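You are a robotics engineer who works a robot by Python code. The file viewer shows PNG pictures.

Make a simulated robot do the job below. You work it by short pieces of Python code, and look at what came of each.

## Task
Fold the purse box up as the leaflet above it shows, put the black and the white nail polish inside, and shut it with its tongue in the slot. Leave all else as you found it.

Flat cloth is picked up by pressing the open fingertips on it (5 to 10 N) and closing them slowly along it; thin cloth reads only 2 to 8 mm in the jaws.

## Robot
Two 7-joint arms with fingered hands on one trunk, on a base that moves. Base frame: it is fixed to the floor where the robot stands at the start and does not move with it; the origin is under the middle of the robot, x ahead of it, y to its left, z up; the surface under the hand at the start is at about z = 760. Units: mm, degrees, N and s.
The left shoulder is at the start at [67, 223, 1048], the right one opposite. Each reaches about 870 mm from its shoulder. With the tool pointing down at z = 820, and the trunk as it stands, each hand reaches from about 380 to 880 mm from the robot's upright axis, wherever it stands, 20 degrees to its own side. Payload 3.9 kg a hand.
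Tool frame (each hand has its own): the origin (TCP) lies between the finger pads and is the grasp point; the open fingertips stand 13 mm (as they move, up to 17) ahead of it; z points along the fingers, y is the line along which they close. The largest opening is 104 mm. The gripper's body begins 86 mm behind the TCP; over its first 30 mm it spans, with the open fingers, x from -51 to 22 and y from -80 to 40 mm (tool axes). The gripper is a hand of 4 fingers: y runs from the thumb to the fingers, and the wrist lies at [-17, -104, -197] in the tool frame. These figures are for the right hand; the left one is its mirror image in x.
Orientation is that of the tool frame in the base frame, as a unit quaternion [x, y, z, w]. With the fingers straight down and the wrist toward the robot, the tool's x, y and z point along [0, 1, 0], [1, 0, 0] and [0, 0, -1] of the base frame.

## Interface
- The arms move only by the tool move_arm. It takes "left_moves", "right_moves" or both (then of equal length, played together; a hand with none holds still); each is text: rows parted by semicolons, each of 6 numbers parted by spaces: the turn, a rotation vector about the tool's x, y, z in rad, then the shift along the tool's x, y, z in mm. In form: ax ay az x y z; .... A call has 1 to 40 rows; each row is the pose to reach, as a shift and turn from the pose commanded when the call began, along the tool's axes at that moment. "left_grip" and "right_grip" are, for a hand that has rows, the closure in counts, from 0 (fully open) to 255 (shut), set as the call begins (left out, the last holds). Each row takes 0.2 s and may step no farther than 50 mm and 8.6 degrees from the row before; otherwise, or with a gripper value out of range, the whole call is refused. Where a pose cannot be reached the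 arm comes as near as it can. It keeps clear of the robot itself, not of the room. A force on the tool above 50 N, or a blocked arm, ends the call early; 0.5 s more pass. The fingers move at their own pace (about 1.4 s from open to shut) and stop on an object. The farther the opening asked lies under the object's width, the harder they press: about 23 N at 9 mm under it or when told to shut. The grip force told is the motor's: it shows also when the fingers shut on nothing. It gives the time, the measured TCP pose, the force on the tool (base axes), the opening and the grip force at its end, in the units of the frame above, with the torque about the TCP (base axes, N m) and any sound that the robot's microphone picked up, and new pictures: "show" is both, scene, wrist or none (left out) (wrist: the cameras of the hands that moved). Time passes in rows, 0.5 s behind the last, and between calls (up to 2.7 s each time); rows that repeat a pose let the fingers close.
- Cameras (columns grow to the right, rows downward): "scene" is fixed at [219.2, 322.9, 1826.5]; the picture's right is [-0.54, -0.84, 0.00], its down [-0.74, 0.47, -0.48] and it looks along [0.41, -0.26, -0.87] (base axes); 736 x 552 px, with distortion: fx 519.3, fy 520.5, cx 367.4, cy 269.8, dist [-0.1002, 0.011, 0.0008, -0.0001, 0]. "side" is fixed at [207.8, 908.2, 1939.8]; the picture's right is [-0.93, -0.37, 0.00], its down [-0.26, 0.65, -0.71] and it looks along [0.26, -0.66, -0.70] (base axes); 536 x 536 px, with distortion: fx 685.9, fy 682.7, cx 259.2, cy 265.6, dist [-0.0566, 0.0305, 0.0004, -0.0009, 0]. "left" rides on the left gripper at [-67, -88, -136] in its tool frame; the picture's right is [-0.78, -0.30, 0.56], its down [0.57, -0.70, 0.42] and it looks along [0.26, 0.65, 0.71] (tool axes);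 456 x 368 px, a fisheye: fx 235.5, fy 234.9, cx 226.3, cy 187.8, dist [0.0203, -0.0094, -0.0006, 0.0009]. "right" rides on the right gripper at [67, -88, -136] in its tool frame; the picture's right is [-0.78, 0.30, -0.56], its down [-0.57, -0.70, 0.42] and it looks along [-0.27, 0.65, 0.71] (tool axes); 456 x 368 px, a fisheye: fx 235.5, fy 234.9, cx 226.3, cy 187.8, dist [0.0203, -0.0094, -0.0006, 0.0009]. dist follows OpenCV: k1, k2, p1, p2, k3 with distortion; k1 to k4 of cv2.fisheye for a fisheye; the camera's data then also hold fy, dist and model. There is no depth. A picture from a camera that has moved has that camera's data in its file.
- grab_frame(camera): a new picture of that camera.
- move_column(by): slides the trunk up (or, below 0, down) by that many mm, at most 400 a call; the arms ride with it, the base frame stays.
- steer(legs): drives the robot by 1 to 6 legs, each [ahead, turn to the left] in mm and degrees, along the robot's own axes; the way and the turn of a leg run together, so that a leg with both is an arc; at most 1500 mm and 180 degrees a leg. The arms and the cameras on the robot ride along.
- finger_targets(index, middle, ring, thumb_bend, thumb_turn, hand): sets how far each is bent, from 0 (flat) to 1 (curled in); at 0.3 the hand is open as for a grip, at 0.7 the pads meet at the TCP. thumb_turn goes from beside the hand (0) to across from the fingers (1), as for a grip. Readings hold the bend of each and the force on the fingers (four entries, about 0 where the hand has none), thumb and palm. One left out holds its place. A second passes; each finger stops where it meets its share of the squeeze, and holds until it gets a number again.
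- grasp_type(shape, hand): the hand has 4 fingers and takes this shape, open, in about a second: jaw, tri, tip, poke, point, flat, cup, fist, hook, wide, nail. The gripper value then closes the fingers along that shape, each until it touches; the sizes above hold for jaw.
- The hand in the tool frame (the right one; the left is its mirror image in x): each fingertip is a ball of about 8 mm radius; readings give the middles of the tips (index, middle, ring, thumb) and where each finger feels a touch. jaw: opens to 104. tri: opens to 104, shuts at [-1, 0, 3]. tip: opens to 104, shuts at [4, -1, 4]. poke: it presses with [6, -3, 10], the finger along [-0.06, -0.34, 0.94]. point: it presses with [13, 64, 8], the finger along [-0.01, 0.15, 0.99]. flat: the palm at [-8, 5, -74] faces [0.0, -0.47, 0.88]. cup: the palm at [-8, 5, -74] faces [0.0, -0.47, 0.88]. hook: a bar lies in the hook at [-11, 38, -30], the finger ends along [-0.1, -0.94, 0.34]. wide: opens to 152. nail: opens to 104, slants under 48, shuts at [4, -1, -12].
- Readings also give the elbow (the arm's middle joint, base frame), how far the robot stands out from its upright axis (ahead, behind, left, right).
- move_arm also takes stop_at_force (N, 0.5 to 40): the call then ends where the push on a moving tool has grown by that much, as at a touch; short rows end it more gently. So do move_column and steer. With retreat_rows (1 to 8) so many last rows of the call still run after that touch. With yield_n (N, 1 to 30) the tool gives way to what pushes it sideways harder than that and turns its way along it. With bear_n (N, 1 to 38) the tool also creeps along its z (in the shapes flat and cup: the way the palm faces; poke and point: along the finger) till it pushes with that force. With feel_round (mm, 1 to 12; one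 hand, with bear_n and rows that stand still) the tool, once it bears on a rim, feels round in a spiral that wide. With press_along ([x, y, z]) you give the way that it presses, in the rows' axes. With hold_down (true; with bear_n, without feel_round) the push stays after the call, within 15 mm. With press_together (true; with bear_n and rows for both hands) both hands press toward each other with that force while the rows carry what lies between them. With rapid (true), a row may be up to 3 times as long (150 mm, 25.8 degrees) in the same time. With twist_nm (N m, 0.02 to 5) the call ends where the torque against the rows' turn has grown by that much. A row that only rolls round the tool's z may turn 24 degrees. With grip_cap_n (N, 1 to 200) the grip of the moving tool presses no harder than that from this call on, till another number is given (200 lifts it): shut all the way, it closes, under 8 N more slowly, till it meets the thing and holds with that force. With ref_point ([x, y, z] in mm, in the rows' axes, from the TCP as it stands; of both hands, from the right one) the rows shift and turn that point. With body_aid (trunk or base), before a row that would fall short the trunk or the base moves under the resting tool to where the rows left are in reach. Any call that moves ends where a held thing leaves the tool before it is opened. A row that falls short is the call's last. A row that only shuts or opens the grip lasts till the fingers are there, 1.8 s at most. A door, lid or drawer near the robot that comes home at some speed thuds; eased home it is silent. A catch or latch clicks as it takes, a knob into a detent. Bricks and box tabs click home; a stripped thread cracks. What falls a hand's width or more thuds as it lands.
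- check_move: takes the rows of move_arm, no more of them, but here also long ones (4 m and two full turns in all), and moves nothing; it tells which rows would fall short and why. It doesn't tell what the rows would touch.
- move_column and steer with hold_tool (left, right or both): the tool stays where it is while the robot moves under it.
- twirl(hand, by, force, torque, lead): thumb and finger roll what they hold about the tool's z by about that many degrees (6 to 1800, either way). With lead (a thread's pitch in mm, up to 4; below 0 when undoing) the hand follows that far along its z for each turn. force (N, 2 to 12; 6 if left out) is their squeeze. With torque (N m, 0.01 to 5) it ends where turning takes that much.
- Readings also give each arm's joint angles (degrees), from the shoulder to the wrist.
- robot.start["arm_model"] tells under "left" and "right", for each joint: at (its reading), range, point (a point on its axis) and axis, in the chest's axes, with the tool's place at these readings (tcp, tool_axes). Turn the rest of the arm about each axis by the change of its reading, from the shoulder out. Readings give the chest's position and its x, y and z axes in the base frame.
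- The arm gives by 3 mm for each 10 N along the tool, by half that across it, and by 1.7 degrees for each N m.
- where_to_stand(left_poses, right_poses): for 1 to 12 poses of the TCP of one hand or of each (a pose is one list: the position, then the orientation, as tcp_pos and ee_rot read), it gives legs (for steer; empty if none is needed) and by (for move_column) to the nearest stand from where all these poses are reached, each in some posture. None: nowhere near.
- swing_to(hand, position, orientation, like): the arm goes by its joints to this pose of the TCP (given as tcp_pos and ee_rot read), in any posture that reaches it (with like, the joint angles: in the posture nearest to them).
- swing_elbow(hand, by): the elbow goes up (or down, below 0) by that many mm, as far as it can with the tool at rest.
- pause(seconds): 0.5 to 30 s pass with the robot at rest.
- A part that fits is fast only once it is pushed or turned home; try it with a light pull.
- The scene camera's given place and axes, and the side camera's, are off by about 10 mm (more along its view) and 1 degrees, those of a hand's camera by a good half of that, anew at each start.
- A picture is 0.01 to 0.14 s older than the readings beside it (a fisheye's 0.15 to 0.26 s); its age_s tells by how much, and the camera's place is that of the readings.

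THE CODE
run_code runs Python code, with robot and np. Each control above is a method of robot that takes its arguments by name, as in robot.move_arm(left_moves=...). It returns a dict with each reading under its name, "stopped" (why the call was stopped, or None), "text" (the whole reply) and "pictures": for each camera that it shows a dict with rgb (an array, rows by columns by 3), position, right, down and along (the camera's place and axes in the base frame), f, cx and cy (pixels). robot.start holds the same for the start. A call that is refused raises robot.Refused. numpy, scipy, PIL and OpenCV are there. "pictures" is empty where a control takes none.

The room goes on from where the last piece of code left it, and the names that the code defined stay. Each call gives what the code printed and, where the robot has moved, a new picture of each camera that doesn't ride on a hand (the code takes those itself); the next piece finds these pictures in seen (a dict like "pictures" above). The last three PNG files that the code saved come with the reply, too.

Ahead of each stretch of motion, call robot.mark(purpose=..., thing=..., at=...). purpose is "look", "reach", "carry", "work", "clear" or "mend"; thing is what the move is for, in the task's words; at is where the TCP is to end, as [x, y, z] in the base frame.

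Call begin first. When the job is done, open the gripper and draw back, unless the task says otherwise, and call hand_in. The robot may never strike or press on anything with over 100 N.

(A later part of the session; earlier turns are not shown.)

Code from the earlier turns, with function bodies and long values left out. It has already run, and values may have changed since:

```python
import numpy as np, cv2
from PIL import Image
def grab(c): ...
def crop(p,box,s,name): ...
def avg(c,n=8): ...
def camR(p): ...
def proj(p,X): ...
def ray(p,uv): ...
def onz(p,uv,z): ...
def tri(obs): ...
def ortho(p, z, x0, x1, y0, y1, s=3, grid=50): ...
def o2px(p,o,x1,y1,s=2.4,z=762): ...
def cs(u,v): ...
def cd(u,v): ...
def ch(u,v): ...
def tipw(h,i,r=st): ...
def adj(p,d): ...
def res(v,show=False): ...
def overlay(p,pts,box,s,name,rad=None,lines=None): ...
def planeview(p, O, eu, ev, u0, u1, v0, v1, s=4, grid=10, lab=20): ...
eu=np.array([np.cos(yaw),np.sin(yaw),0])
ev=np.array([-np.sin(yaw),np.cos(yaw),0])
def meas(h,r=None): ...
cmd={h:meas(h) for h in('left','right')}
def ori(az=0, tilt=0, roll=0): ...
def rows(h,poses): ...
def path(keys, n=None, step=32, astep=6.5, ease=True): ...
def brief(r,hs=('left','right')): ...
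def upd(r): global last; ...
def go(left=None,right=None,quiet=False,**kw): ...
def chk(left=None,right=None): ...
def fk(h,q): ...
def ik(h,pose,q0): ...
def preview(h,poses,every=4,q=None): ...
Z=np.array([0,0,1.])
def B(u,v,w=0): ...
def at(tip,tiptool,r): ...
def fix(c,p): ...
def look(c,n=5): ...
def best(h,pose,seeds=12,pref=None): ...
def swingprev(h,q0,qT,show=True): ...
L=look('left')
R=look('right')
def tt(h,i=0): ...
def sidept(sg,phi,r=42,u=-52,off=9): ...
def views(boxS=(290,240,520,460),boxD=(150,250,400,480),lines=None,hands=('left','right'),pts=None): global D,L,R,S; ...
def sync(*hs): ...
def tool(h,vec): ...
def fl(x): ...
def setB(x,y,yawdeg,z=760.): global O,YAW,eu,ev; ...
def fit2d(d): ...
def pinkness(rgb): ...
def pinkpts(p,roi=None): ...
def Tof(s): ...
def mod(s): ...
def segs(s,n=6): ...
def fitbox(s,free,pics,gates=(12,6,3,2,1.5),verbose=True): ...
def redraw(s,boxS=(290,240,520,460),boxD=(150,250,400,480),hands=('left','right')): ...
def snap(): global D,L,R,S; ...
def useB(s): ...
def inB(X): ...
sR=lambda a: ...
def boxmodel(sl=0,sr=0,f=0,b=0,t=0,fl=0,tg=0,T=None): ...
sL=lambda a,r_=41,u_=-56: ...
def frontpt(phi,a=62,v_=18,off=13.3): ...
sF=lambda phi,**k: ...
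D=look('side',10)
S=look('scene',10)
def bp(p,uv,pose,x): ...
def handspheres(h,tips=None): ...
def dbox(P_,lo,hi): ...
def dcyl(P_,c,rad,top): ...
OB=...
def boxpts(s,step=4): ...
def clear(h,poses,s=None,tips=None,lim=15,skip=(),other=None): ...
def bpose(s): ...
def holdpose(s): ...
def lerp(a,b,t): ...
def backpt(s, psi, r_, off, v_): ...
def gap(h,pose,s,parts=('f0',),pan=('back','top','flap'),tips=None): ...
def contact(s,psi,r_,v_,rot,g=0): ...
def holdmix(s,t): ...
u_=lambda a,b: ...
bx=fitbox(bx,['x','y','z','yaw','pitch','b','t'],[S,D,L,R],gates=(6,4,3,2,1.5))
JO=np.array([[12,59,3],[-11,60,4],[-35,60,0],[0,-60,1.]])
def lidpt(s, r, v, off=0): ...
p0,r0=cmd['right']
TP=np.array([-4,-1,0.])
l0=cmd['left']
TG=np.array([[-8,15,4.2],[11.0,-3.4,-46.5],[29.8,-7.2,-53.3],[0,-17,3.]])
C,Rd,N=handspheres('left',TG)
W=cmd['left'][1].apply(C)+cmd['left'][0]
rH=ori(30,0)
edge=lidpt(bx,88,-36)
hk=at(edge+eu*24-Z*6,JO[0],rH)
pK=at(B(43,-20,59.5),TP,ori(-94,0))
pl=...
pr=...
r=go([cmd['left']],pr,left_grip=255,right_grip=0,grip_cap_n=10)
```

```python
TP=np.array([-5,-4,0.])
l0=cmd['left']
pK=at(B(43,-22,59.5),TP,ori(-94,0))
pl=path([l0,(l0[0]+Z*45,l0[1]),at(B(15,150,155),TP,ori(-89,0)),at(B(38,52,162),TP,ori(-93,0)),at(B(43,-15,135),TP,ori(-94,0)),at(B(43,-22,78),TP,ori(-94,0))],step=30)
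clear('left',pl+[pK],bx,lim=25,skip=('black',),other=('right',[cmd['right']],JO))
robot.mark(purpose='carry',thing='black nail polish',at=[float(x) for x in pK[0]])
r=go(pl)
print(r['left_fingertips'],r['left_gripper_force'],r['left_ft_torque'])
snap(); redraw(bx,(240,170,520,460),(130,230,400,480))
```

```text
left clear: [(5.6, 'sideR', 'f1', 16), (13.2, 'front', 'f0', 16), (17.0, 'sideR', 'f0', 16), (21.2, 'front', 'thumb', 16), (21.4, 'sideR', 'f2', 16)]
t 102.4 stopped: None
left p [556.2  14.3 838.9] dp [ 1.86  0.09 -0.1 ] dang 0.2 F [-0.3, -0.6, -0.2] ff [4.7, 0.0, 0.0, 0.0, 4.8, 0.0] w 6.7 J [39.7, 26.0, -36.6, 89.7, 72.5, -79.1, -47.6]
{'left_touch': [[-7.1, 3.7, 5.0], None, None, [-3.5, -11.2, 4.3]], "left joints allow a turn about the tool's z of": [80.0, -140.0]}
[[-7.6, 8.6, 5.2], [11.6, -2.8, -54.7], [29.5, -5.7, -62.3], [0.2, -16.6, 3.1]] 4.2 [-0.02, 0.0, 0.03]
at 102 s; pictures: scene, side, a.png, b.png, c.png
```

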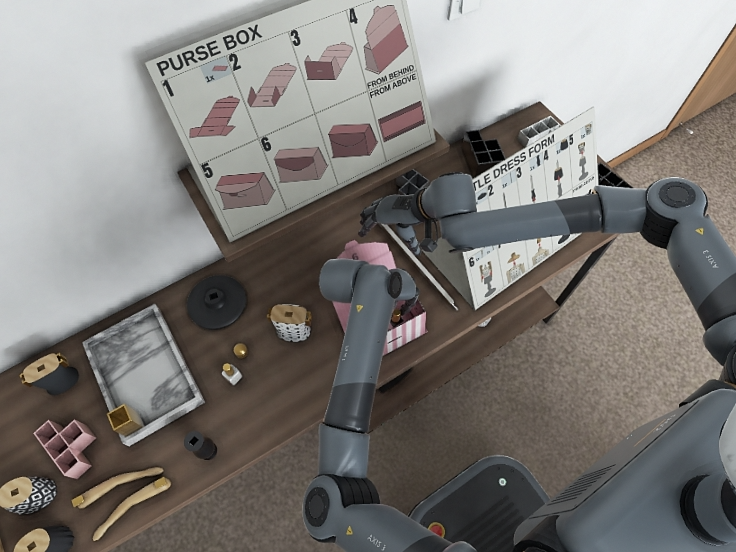

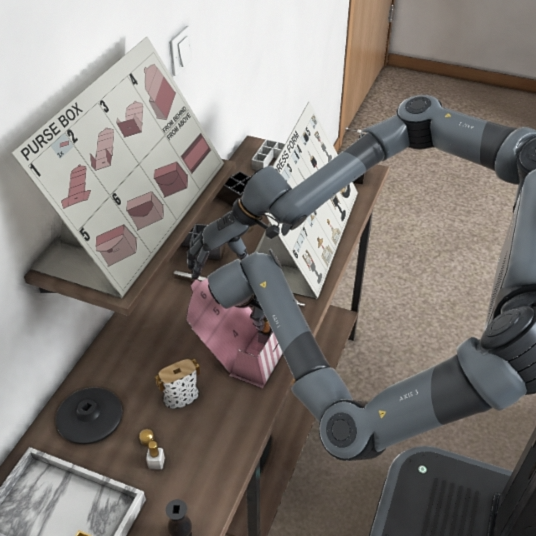

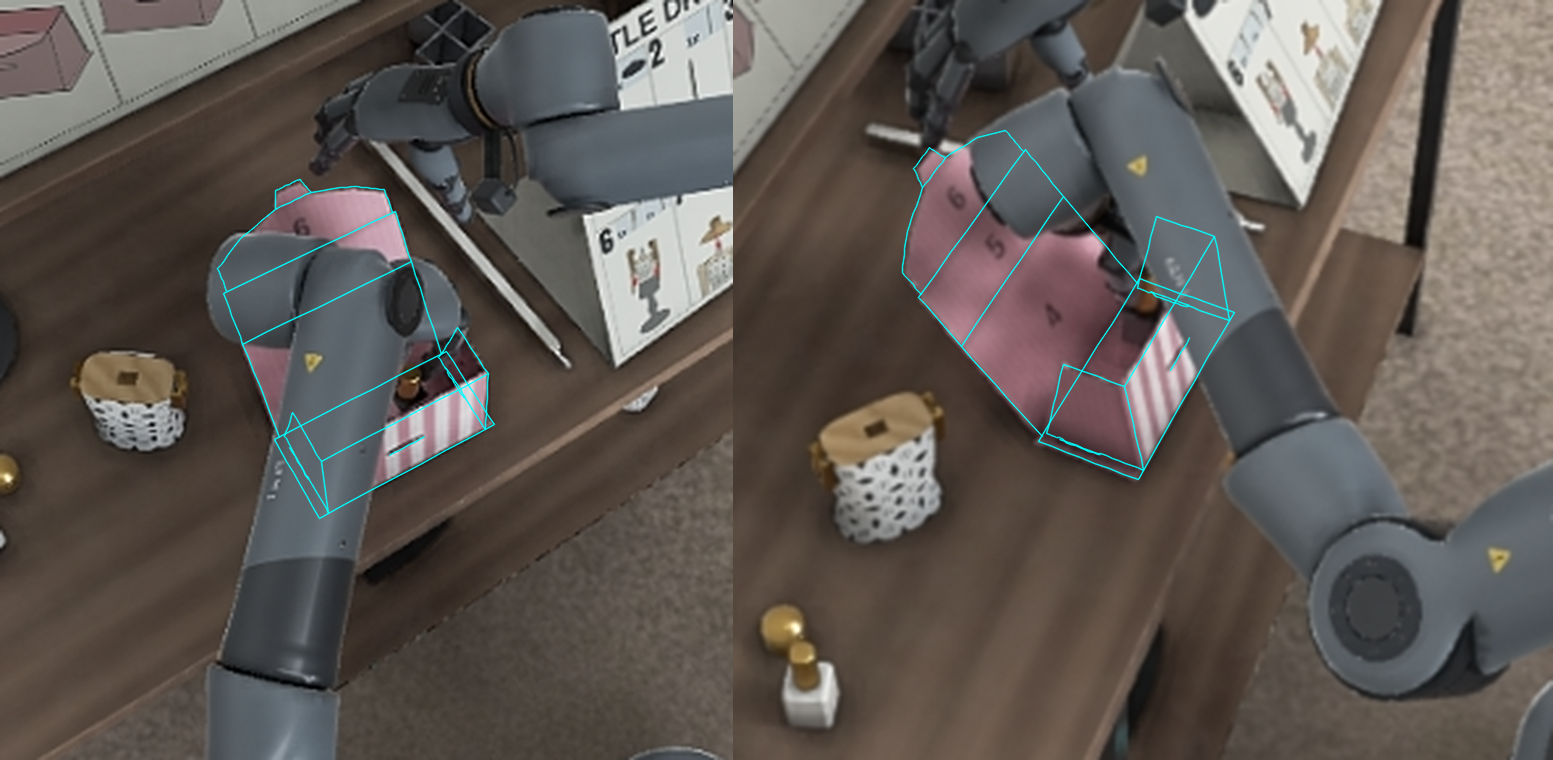

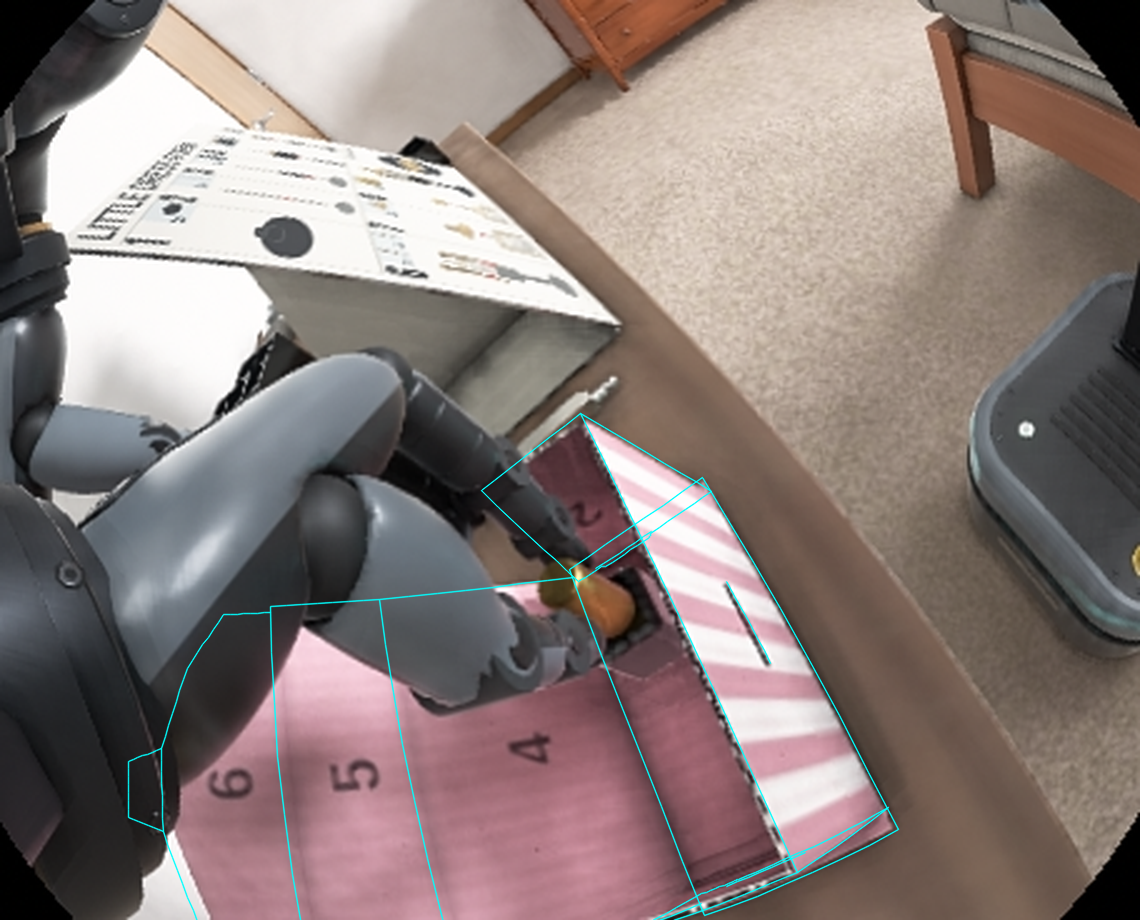

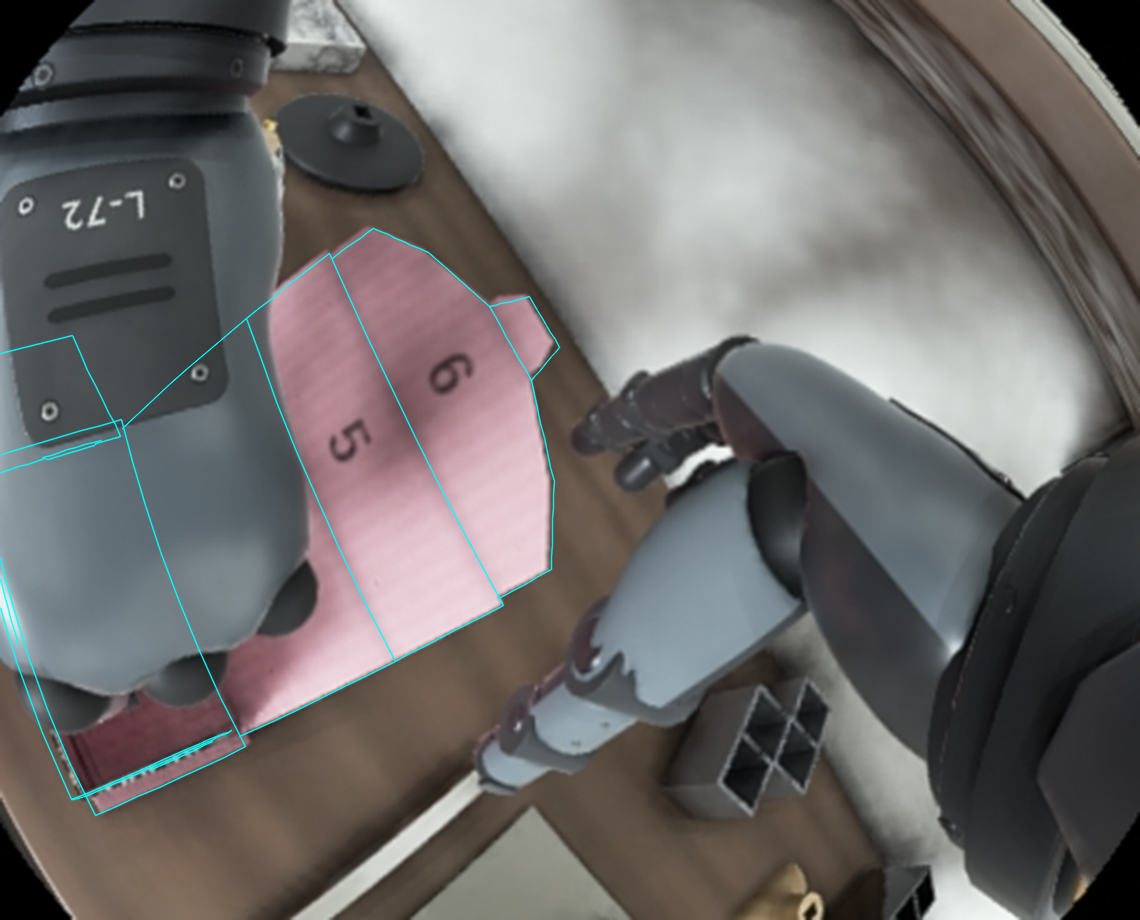

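```python
pK2=at(B(42,-21,58.5),TP,ori(-94,0))
r=go(path([cmd['left'],pK2],n=4),stop_at_force=2.5)
print(r['left_fingertips'],r['left_gripper_force'],r['left_ft_torque'])
snap()
def bottle(x,y,yaw,z=758.5,w=13.5,hb=36,ht=67):
    c,s=np.cos(np.radians(yaw)),np.sin(np.radians(yaw)); q=[np.array([x+c*a-s*b,y+s*a+c*b,0]) for a,b in((w,w),(w,-w),(-w,-w),(-w,w),(w,w))]
    ls=[[p+Z*z for p in q],[p+Z*(z+hb) for p in q]]+[[p+Z*z,p+Z*(z+hb)] for p in q[:4]]
    ls.append([[x+8*np.cos(a),y+8*np.sin(a),z+ht] for a in np.linspace(0,2*np.pi,13)]); return ls
ls=bottle(641,360,17)
a=overlay(S,[],(205,335,265,395),12,None,None,ls); b=overlay(D,[],(125,420,185,480),12,None,None,ls)
a2=overlay(S,[],(205,335,265,395),12,None); b2=overlay(D,[],(125,420,185,480),12,None)
Image.fromarray(np.vstack([np.hstack([a,b]),np.hstack([a2,b2])])).save('a.png')
crop(L,(150,150,350,330),5,'b.png')
```

```text
t 103.6 stopped: None
left p [554.2  14.8 820.5] dp [ 0.79 -0.48  1.  ] dang 0.1 F [0.8, 0.1, -0.7] ff [5.1, 0.0, 0.0, 0.0, 5.1, 0.0] w 6.6 J [38.6, 25.4, -37.6, 88.3, 71.8, -77.4, -49.2]
{'left_touch': [[-7.2, 4.5, 5.5], None, None, [-3.0, -10.6, 4.1]], "left joints allow a turn about the tool's z of": [70.0, -140.0]}
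[[-7.6, 8.6, 5.2], [11.6, -2.8, -54.7], [30.0, -5.2, -61.5], [0.2, -16.6, 3.1]] 4.6 [-0.02, 0.03, 0.03]
at 104 s; pictures: scene, side, a.png, b.png
```

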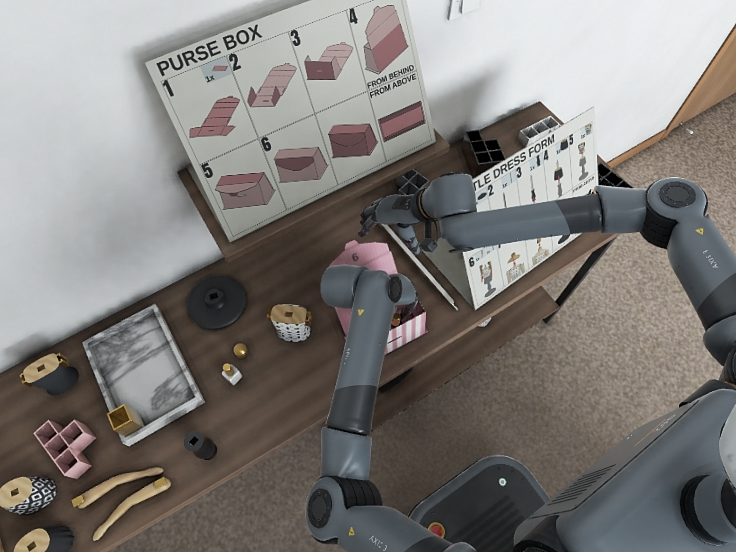

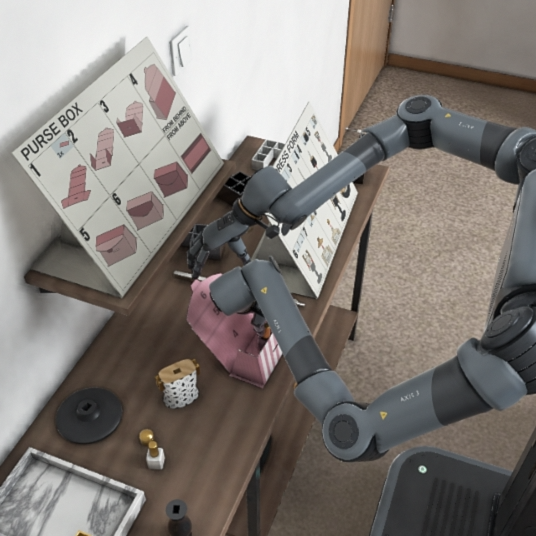

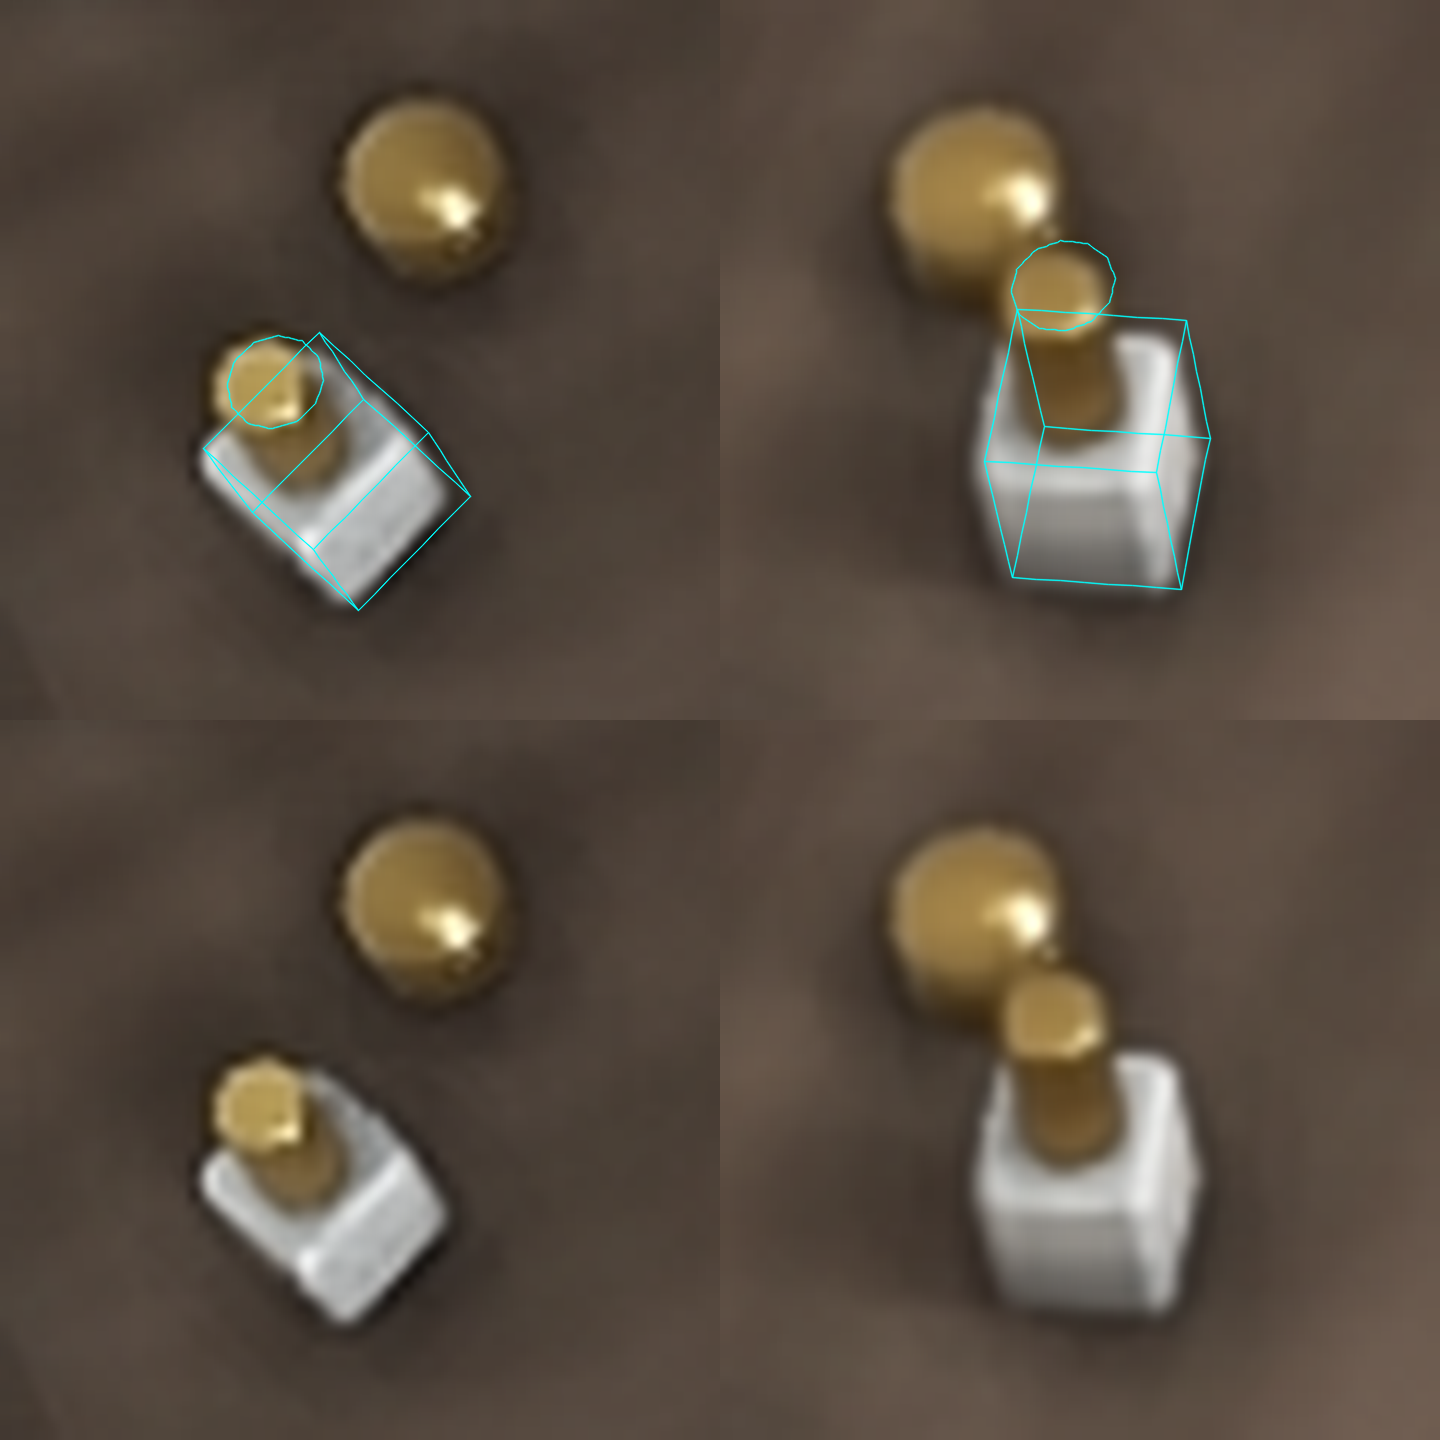

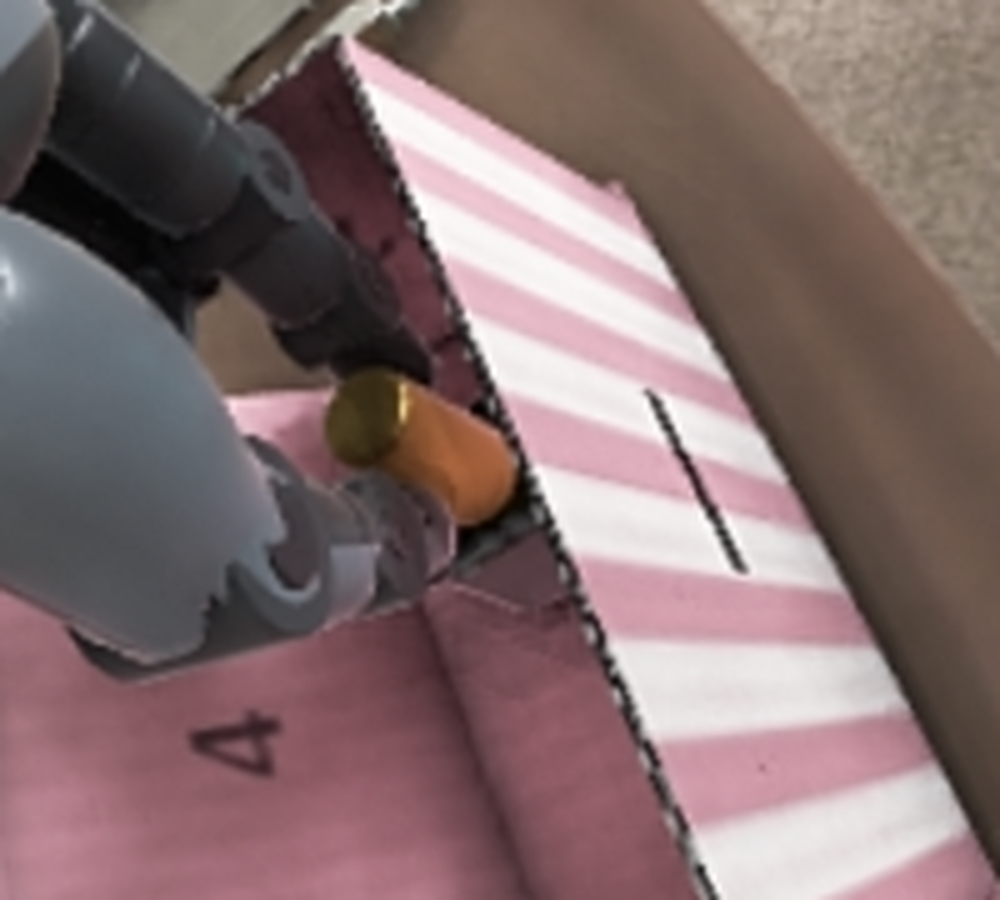

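```python
TP=np.array([-5,-3,0.])
rW=ori(-74,0)
gW=at([640.5,362.5,818],TP,rW)
l0=cmd['left']; l1=(l0[0]-Z*0.8,l0[1])
pl=[l1,l1]+path([l1,(l0[0]+Z*42,l0[1]),at([565,75,895],TP,ori(-91,0)),at([605,220,905],TP,ori(-83,0)),at([637,345,880],TP,ori(-75,0)),(gW[0]+Z*28,rW),gW],step=34)
TO=np.array([[-9,24,4.2],[11.0,-3.4,-46.5],[29.8,-7.2,-53.3],[0,-27,3.]])
OB['black']=lambda W,c=B(42,-21):np.maximum(np.linalg.norm(W[:,:2]-c[:2],axis=1)-8,W[:,2]-828)
OB['white']=lambda W:np.maximum(np.linalg.norm(W[:,:2]-[641.5,362.5],axis=1)-8,W[:,2]-826)
print(len(pl)); clear('left',pl,bx,tips=TO,lim=30,other=('right',[cmd['right']],JO))
rr=chk(left=pl)
if 'every row is in reach' in rr['text']:
    robot.mark(purpose='reach',thing='white nail polish',at=[float(x) for x in gW[0]])
    r=go(pl,left_grip=168)
    print(r['left_fingertips'])
    snap(); redraw(bx,(200,170,520,460),(110,230,400,500))
```

```text
19
left clear: [(0.5, 'sideR', 'f0', 0), (2.0, 'sideR', 'f1', 0), (6.5, 'black', 'thumb', 0), (7.6, 'white', 'thumb', 17), (10.2, 'white', 'f0', 18), (11.3, 'black', 'f0', 3), (11.3, 'front', 'f0', 0), (17.3, 'white', 'f1', 18), (17.9, 'sideR', 'f2', 1), (18.9, 'black', 'f1', 1), (19.9, 'front', 'thumb', 0), (24.9, 'white', 'f2', 18), (25.4, 'black', 'f2', 0), (29.5, 'ball', 'f0', 18)]
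every row is in reach
left fingertips at the last pose, as now bent (base frame): [[642.0, 349.0, 813.0], [657.0, 365.0, 873.0], [675.0, 373.0, 880.0], [642.0, 376.0, 815.0]]
t 109.1 stopped: None
left p [647.  357.  817.6] dp [ 0.87 -3.99 -0.4 ] dang 0.5 F [-0.8, -0.3, 0.0] ff [0.0, 0.0, 0.0, 0.0, 0.0, 0.1] w 36.5 J [45.5, 40.9, -18.1, 48.3, 82.5, -83.7, -78.8]
{"left joints allow a turn about the tool's z of": [10.0, -200.0]}
[[-9.1, 24.4, 4.2], [10.9, -2.9, -45.6], [30.5, -7.8, -53.9], [0.2, -26.1, 3.5]]
at 109 s; pictures: scene, side, a.png, b.png, c.png
```

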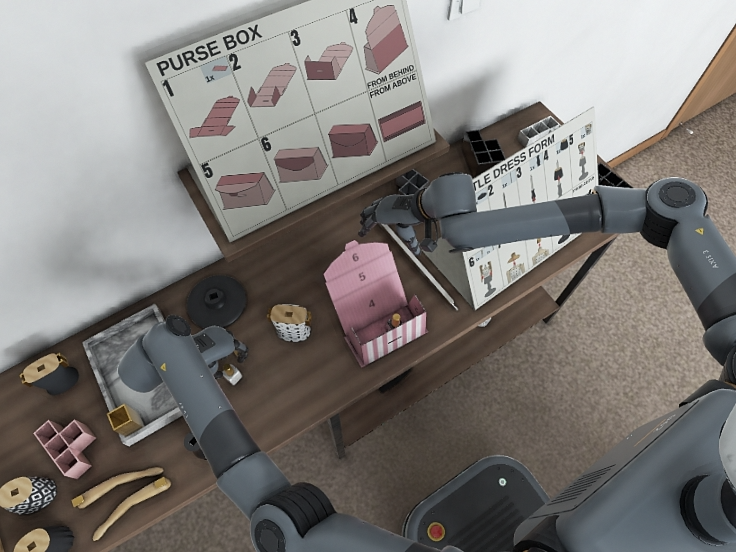

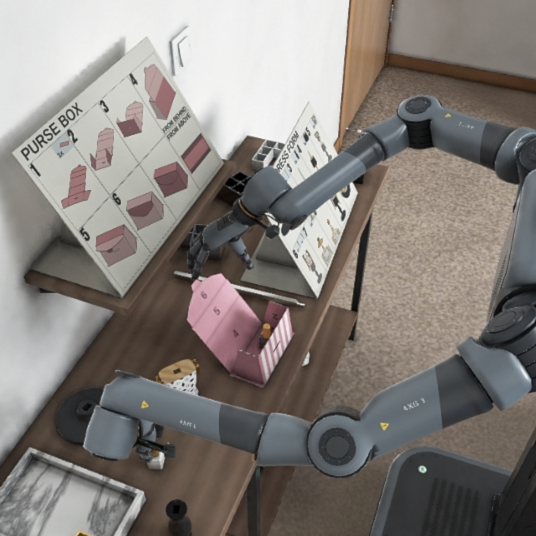

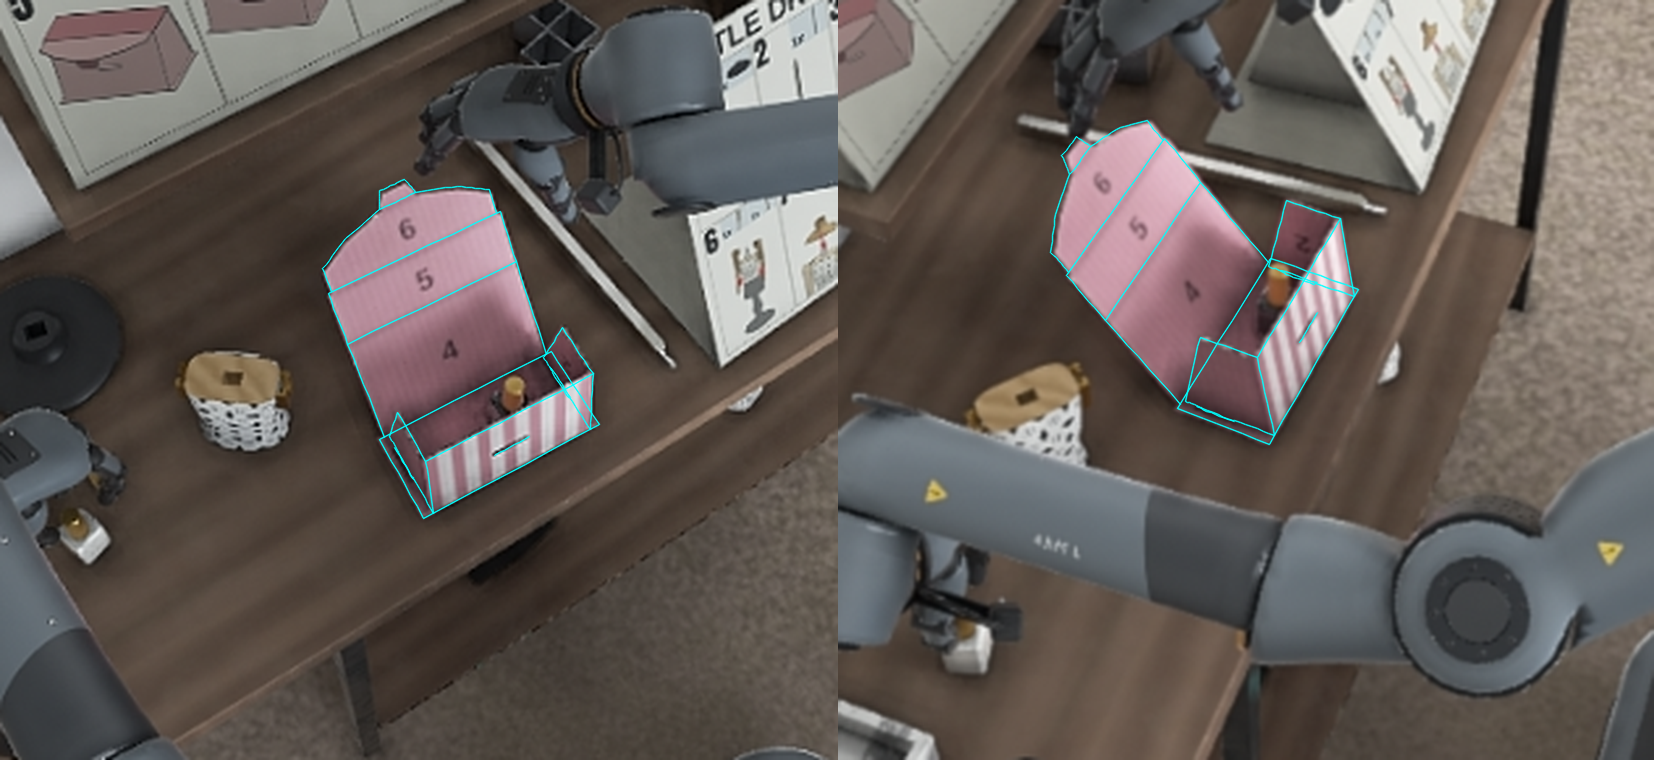

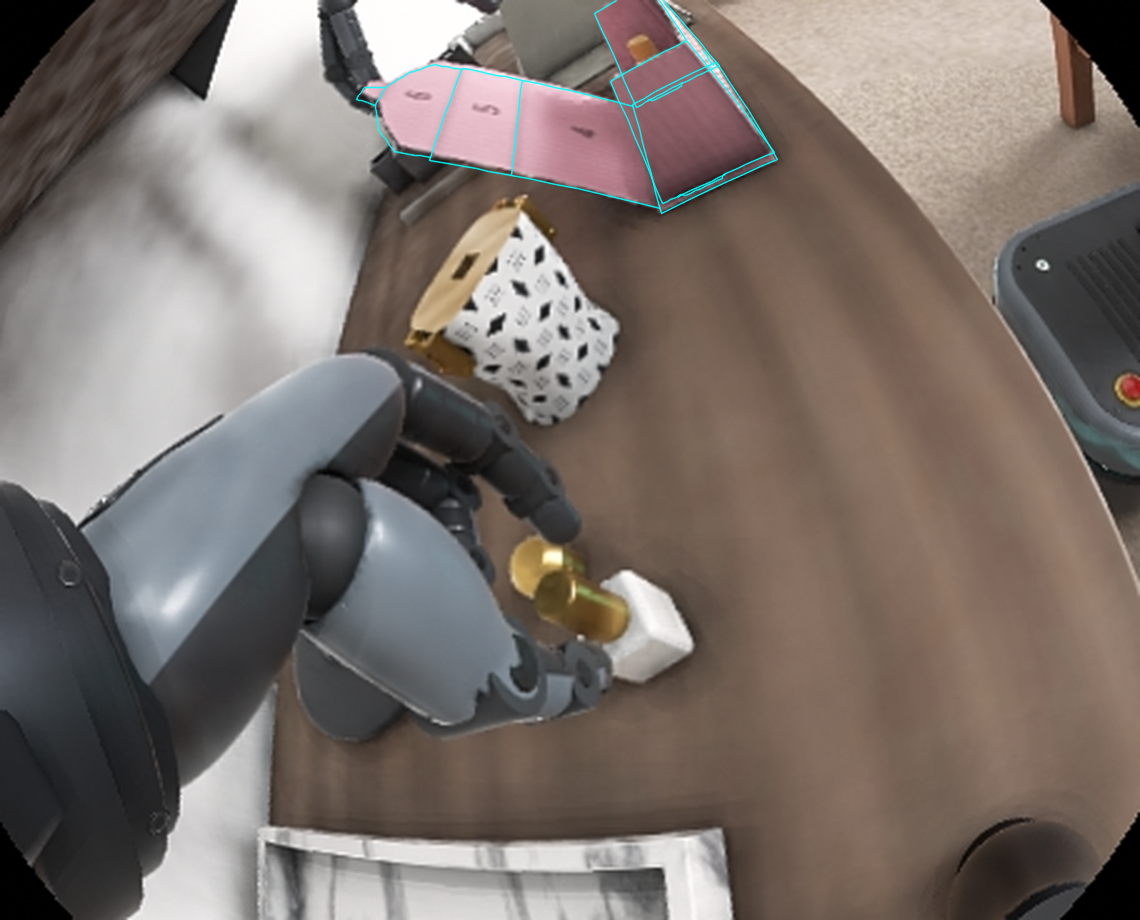

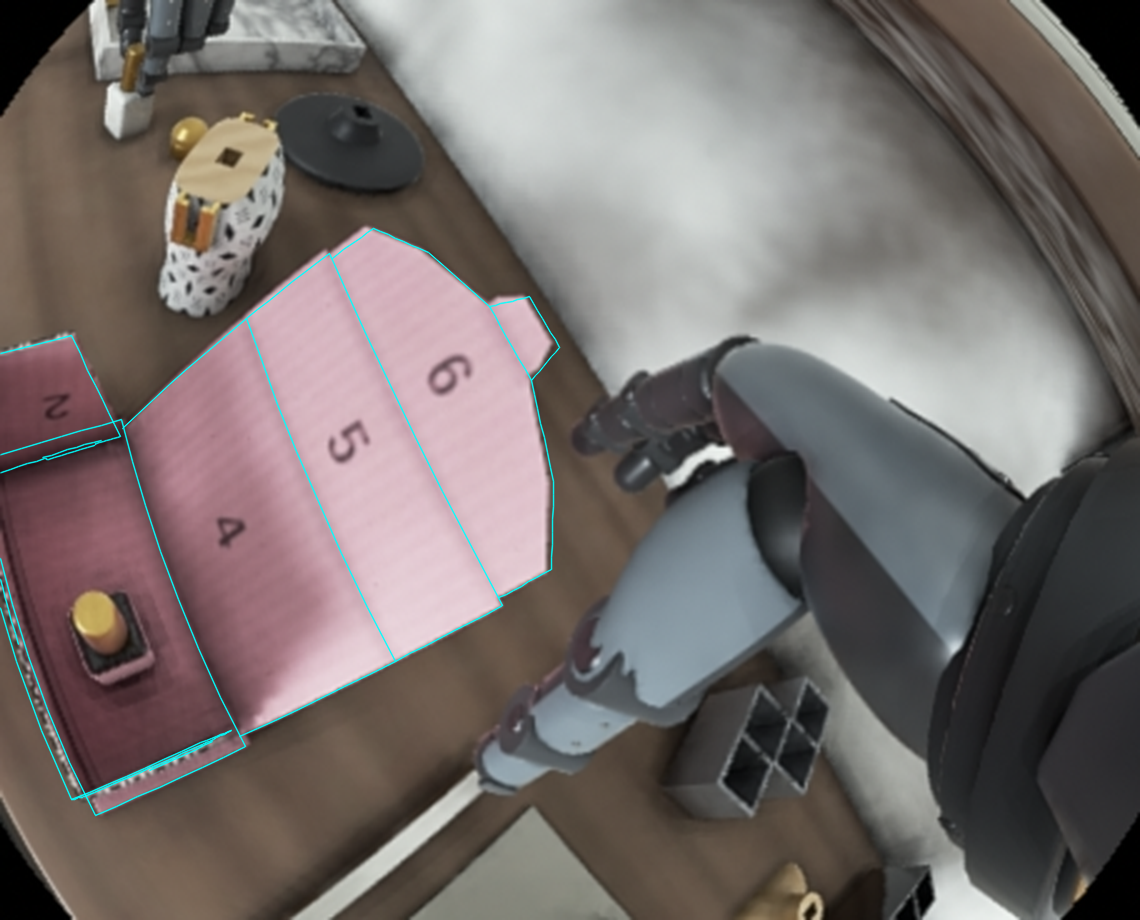

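```python
r=go([cmd['left']]*2,left_grip=255,grip_cap_n=10)
print(r['left_fingertips'],r['left_gripper_force'])
TP=np.array([-5,-4,0.]); l0=cmd['left']
pW=at(B(42,31,58.2),TP,ori(-94,0))
pl=path([l0,(l0[0]+Z*35+[-3,0,0],l0[1]),at([598,290,903],TP,ori(-80,0)),at([568,195,923],TP,ori(-87,0)),at(B(42,85,162),TP,ori(-93,0)),at(B(42,37,135),TP,ori(-94,0)),at(B(42,31,70),TP,ori(-94,0))],step=30)
clear('left',pl+[pW],bx,lim=25,skip=('white',),other=('right',[cmd['right']],JO))
TO2=np.array([[-8.5,19,4.2],[11.0,-3.4,-46.5],[29.8,-7.2,-53.3],[0,-21,3.]]); clear('left',[pW],bx,tips=TO2,lim=25,skip=('white',))
for p,q in pl: print(np.round(p+q.apply(TP)-[0,0,59.5]),np.round(inB(p+q.apply(TP))[1]),end=' ')
```

```text
t 111.2 stopped: None
left p [646.7 357.4 817.3] dp [ 0.57 -3.59 -0.7 ] dang 0.5 F [0.9, -1.2, 0.3] ff [8.4, 0.0, 0.0, 0.0, 8.4, 0.1] w 14.8 J [45.4, 40.9, -18.1, 48.4, 82.5, -83.7, -78.7]
{'left_mean force': [0.09, 0.29, 0.05], 'left_touch': [[-6.2, 6.3, 2.9], None, None, [-1.7, -9.3, 2.9]], 'right_mean force': [0.19, -0.02, 0.04], "left joints allow a turn about the tool's z of": [10.0, -200.0]}
[[-8.0, 11.8, 3.3], [10.7, -2.9, -53.2], [30.0, -6.6, -60.1], [1.2, -14.7, 2.3]] 10.1
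left clear: [(5.5, 'black', 'f0', 18), (6.5, 'sideL', 'thumb', 18), (11.7, 'front', 'f0', 18), (13.2, 'black', 'f1', 18), (20.1, 'front', 'thumb', 18)]
left clear: [(3.5, 'sideL', 'thumb', 0), (3.7, 'black', 'f0', 0), (11.5, 'front', 'f0', 0), (13.3, 'black', 'f1', 0), (20.1, 'front', 'thumb', 0), (23.9, 'black', 'f2', 0)]
[640. 363. 772.] 328.0 [638. 363. 786.] 328.0 [636. 363. 798.] 328.0 [630. 355. 811.] 319.0 [620. 336. 824.] 300.0 [606. 308. 837.] 271.0 [594. 280. 847.] 242.0 [583. 250. 856.] 211.0 [573. 216. 862.] 177.0 [565. 182. 864.] 142.0 [559. 148. 864.] 108.0 [556. 118. 863.] 77.0 [554.  89. 850.] 48.0 [553.  77. 834.] 36.0 [553.  74. 818.] 34.0 [552.  72. 802.] 32.0 [552.  72. 786.] 31.0 [552.  71. 772.] 31.0
at 111 s; pictures: scene, side
```

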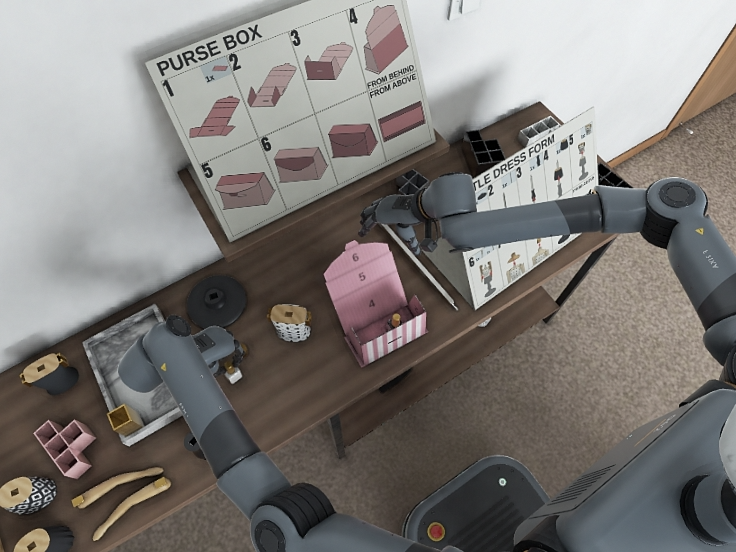

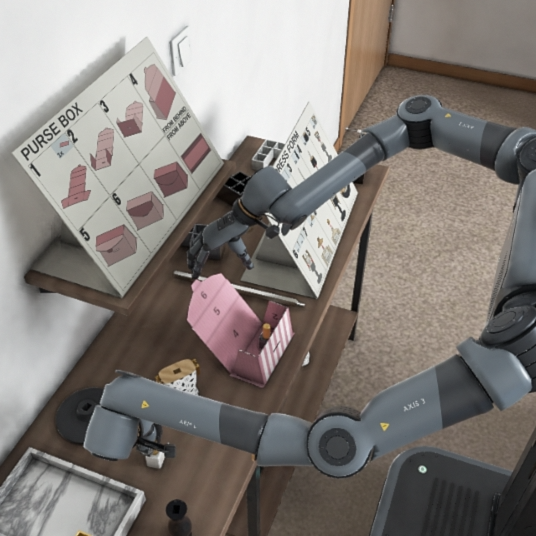

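```python
TP=np.array([-4,-1.5,0.]); l0=cmd['left']
pW=at(B(41,28.5,58.2),TP,ori(-94,0))
pl=path([l0,(l0[0]+Z*35+[-3,0,0],l0[1]),at([598,290,903],TP,ori(-80,0)),at([568,195,923],TP,ori(-87,0)),at(B(42,83,162),TP,ori(-93,0)),at(B(41,34,135),TP,ori(-94,0)),at(B(41,28.5,72),TP,ori(-94,0))],step=30)
robot.mark(purpose='carry',thing='white nail polish',at=[float(x) for x in pW[0]])
r=go(pl)
print(r['left_fingertips'],r['left_gripper_force'])
snap(); redraw(bx,(240,170,520,460),(130,230,400,480))
```

```text
t 115.3 stopped: None
left p [555.4  67.4 830.3] dp [ 0.3   0.11 -2.7 ] dang 0.4 F [0.5, 0.7, 0.3] ff [4.1, 0.0, 0.0, 0.0, 4.2, 0.0] w 12.7 J [35.8, 31.0, -33.1, 91.8, 75.3, -80.6, -52.6]
{'left_touch': [[-7.6, 6.4, 4.5], None, None, [-2.8, -9.7, 3.3]], "left joints allow a turn about the tool's z of": [100.0, -160.0]}
[[-7.1, 12.1, 3.8], [10.7, -2.6, -54.4], [30.5, -5.5, -62.9], [-0.4, -14.8, 3.2]] 5.9
at 115 s; pictures: scene, side, a.png, b.png, c.png
```

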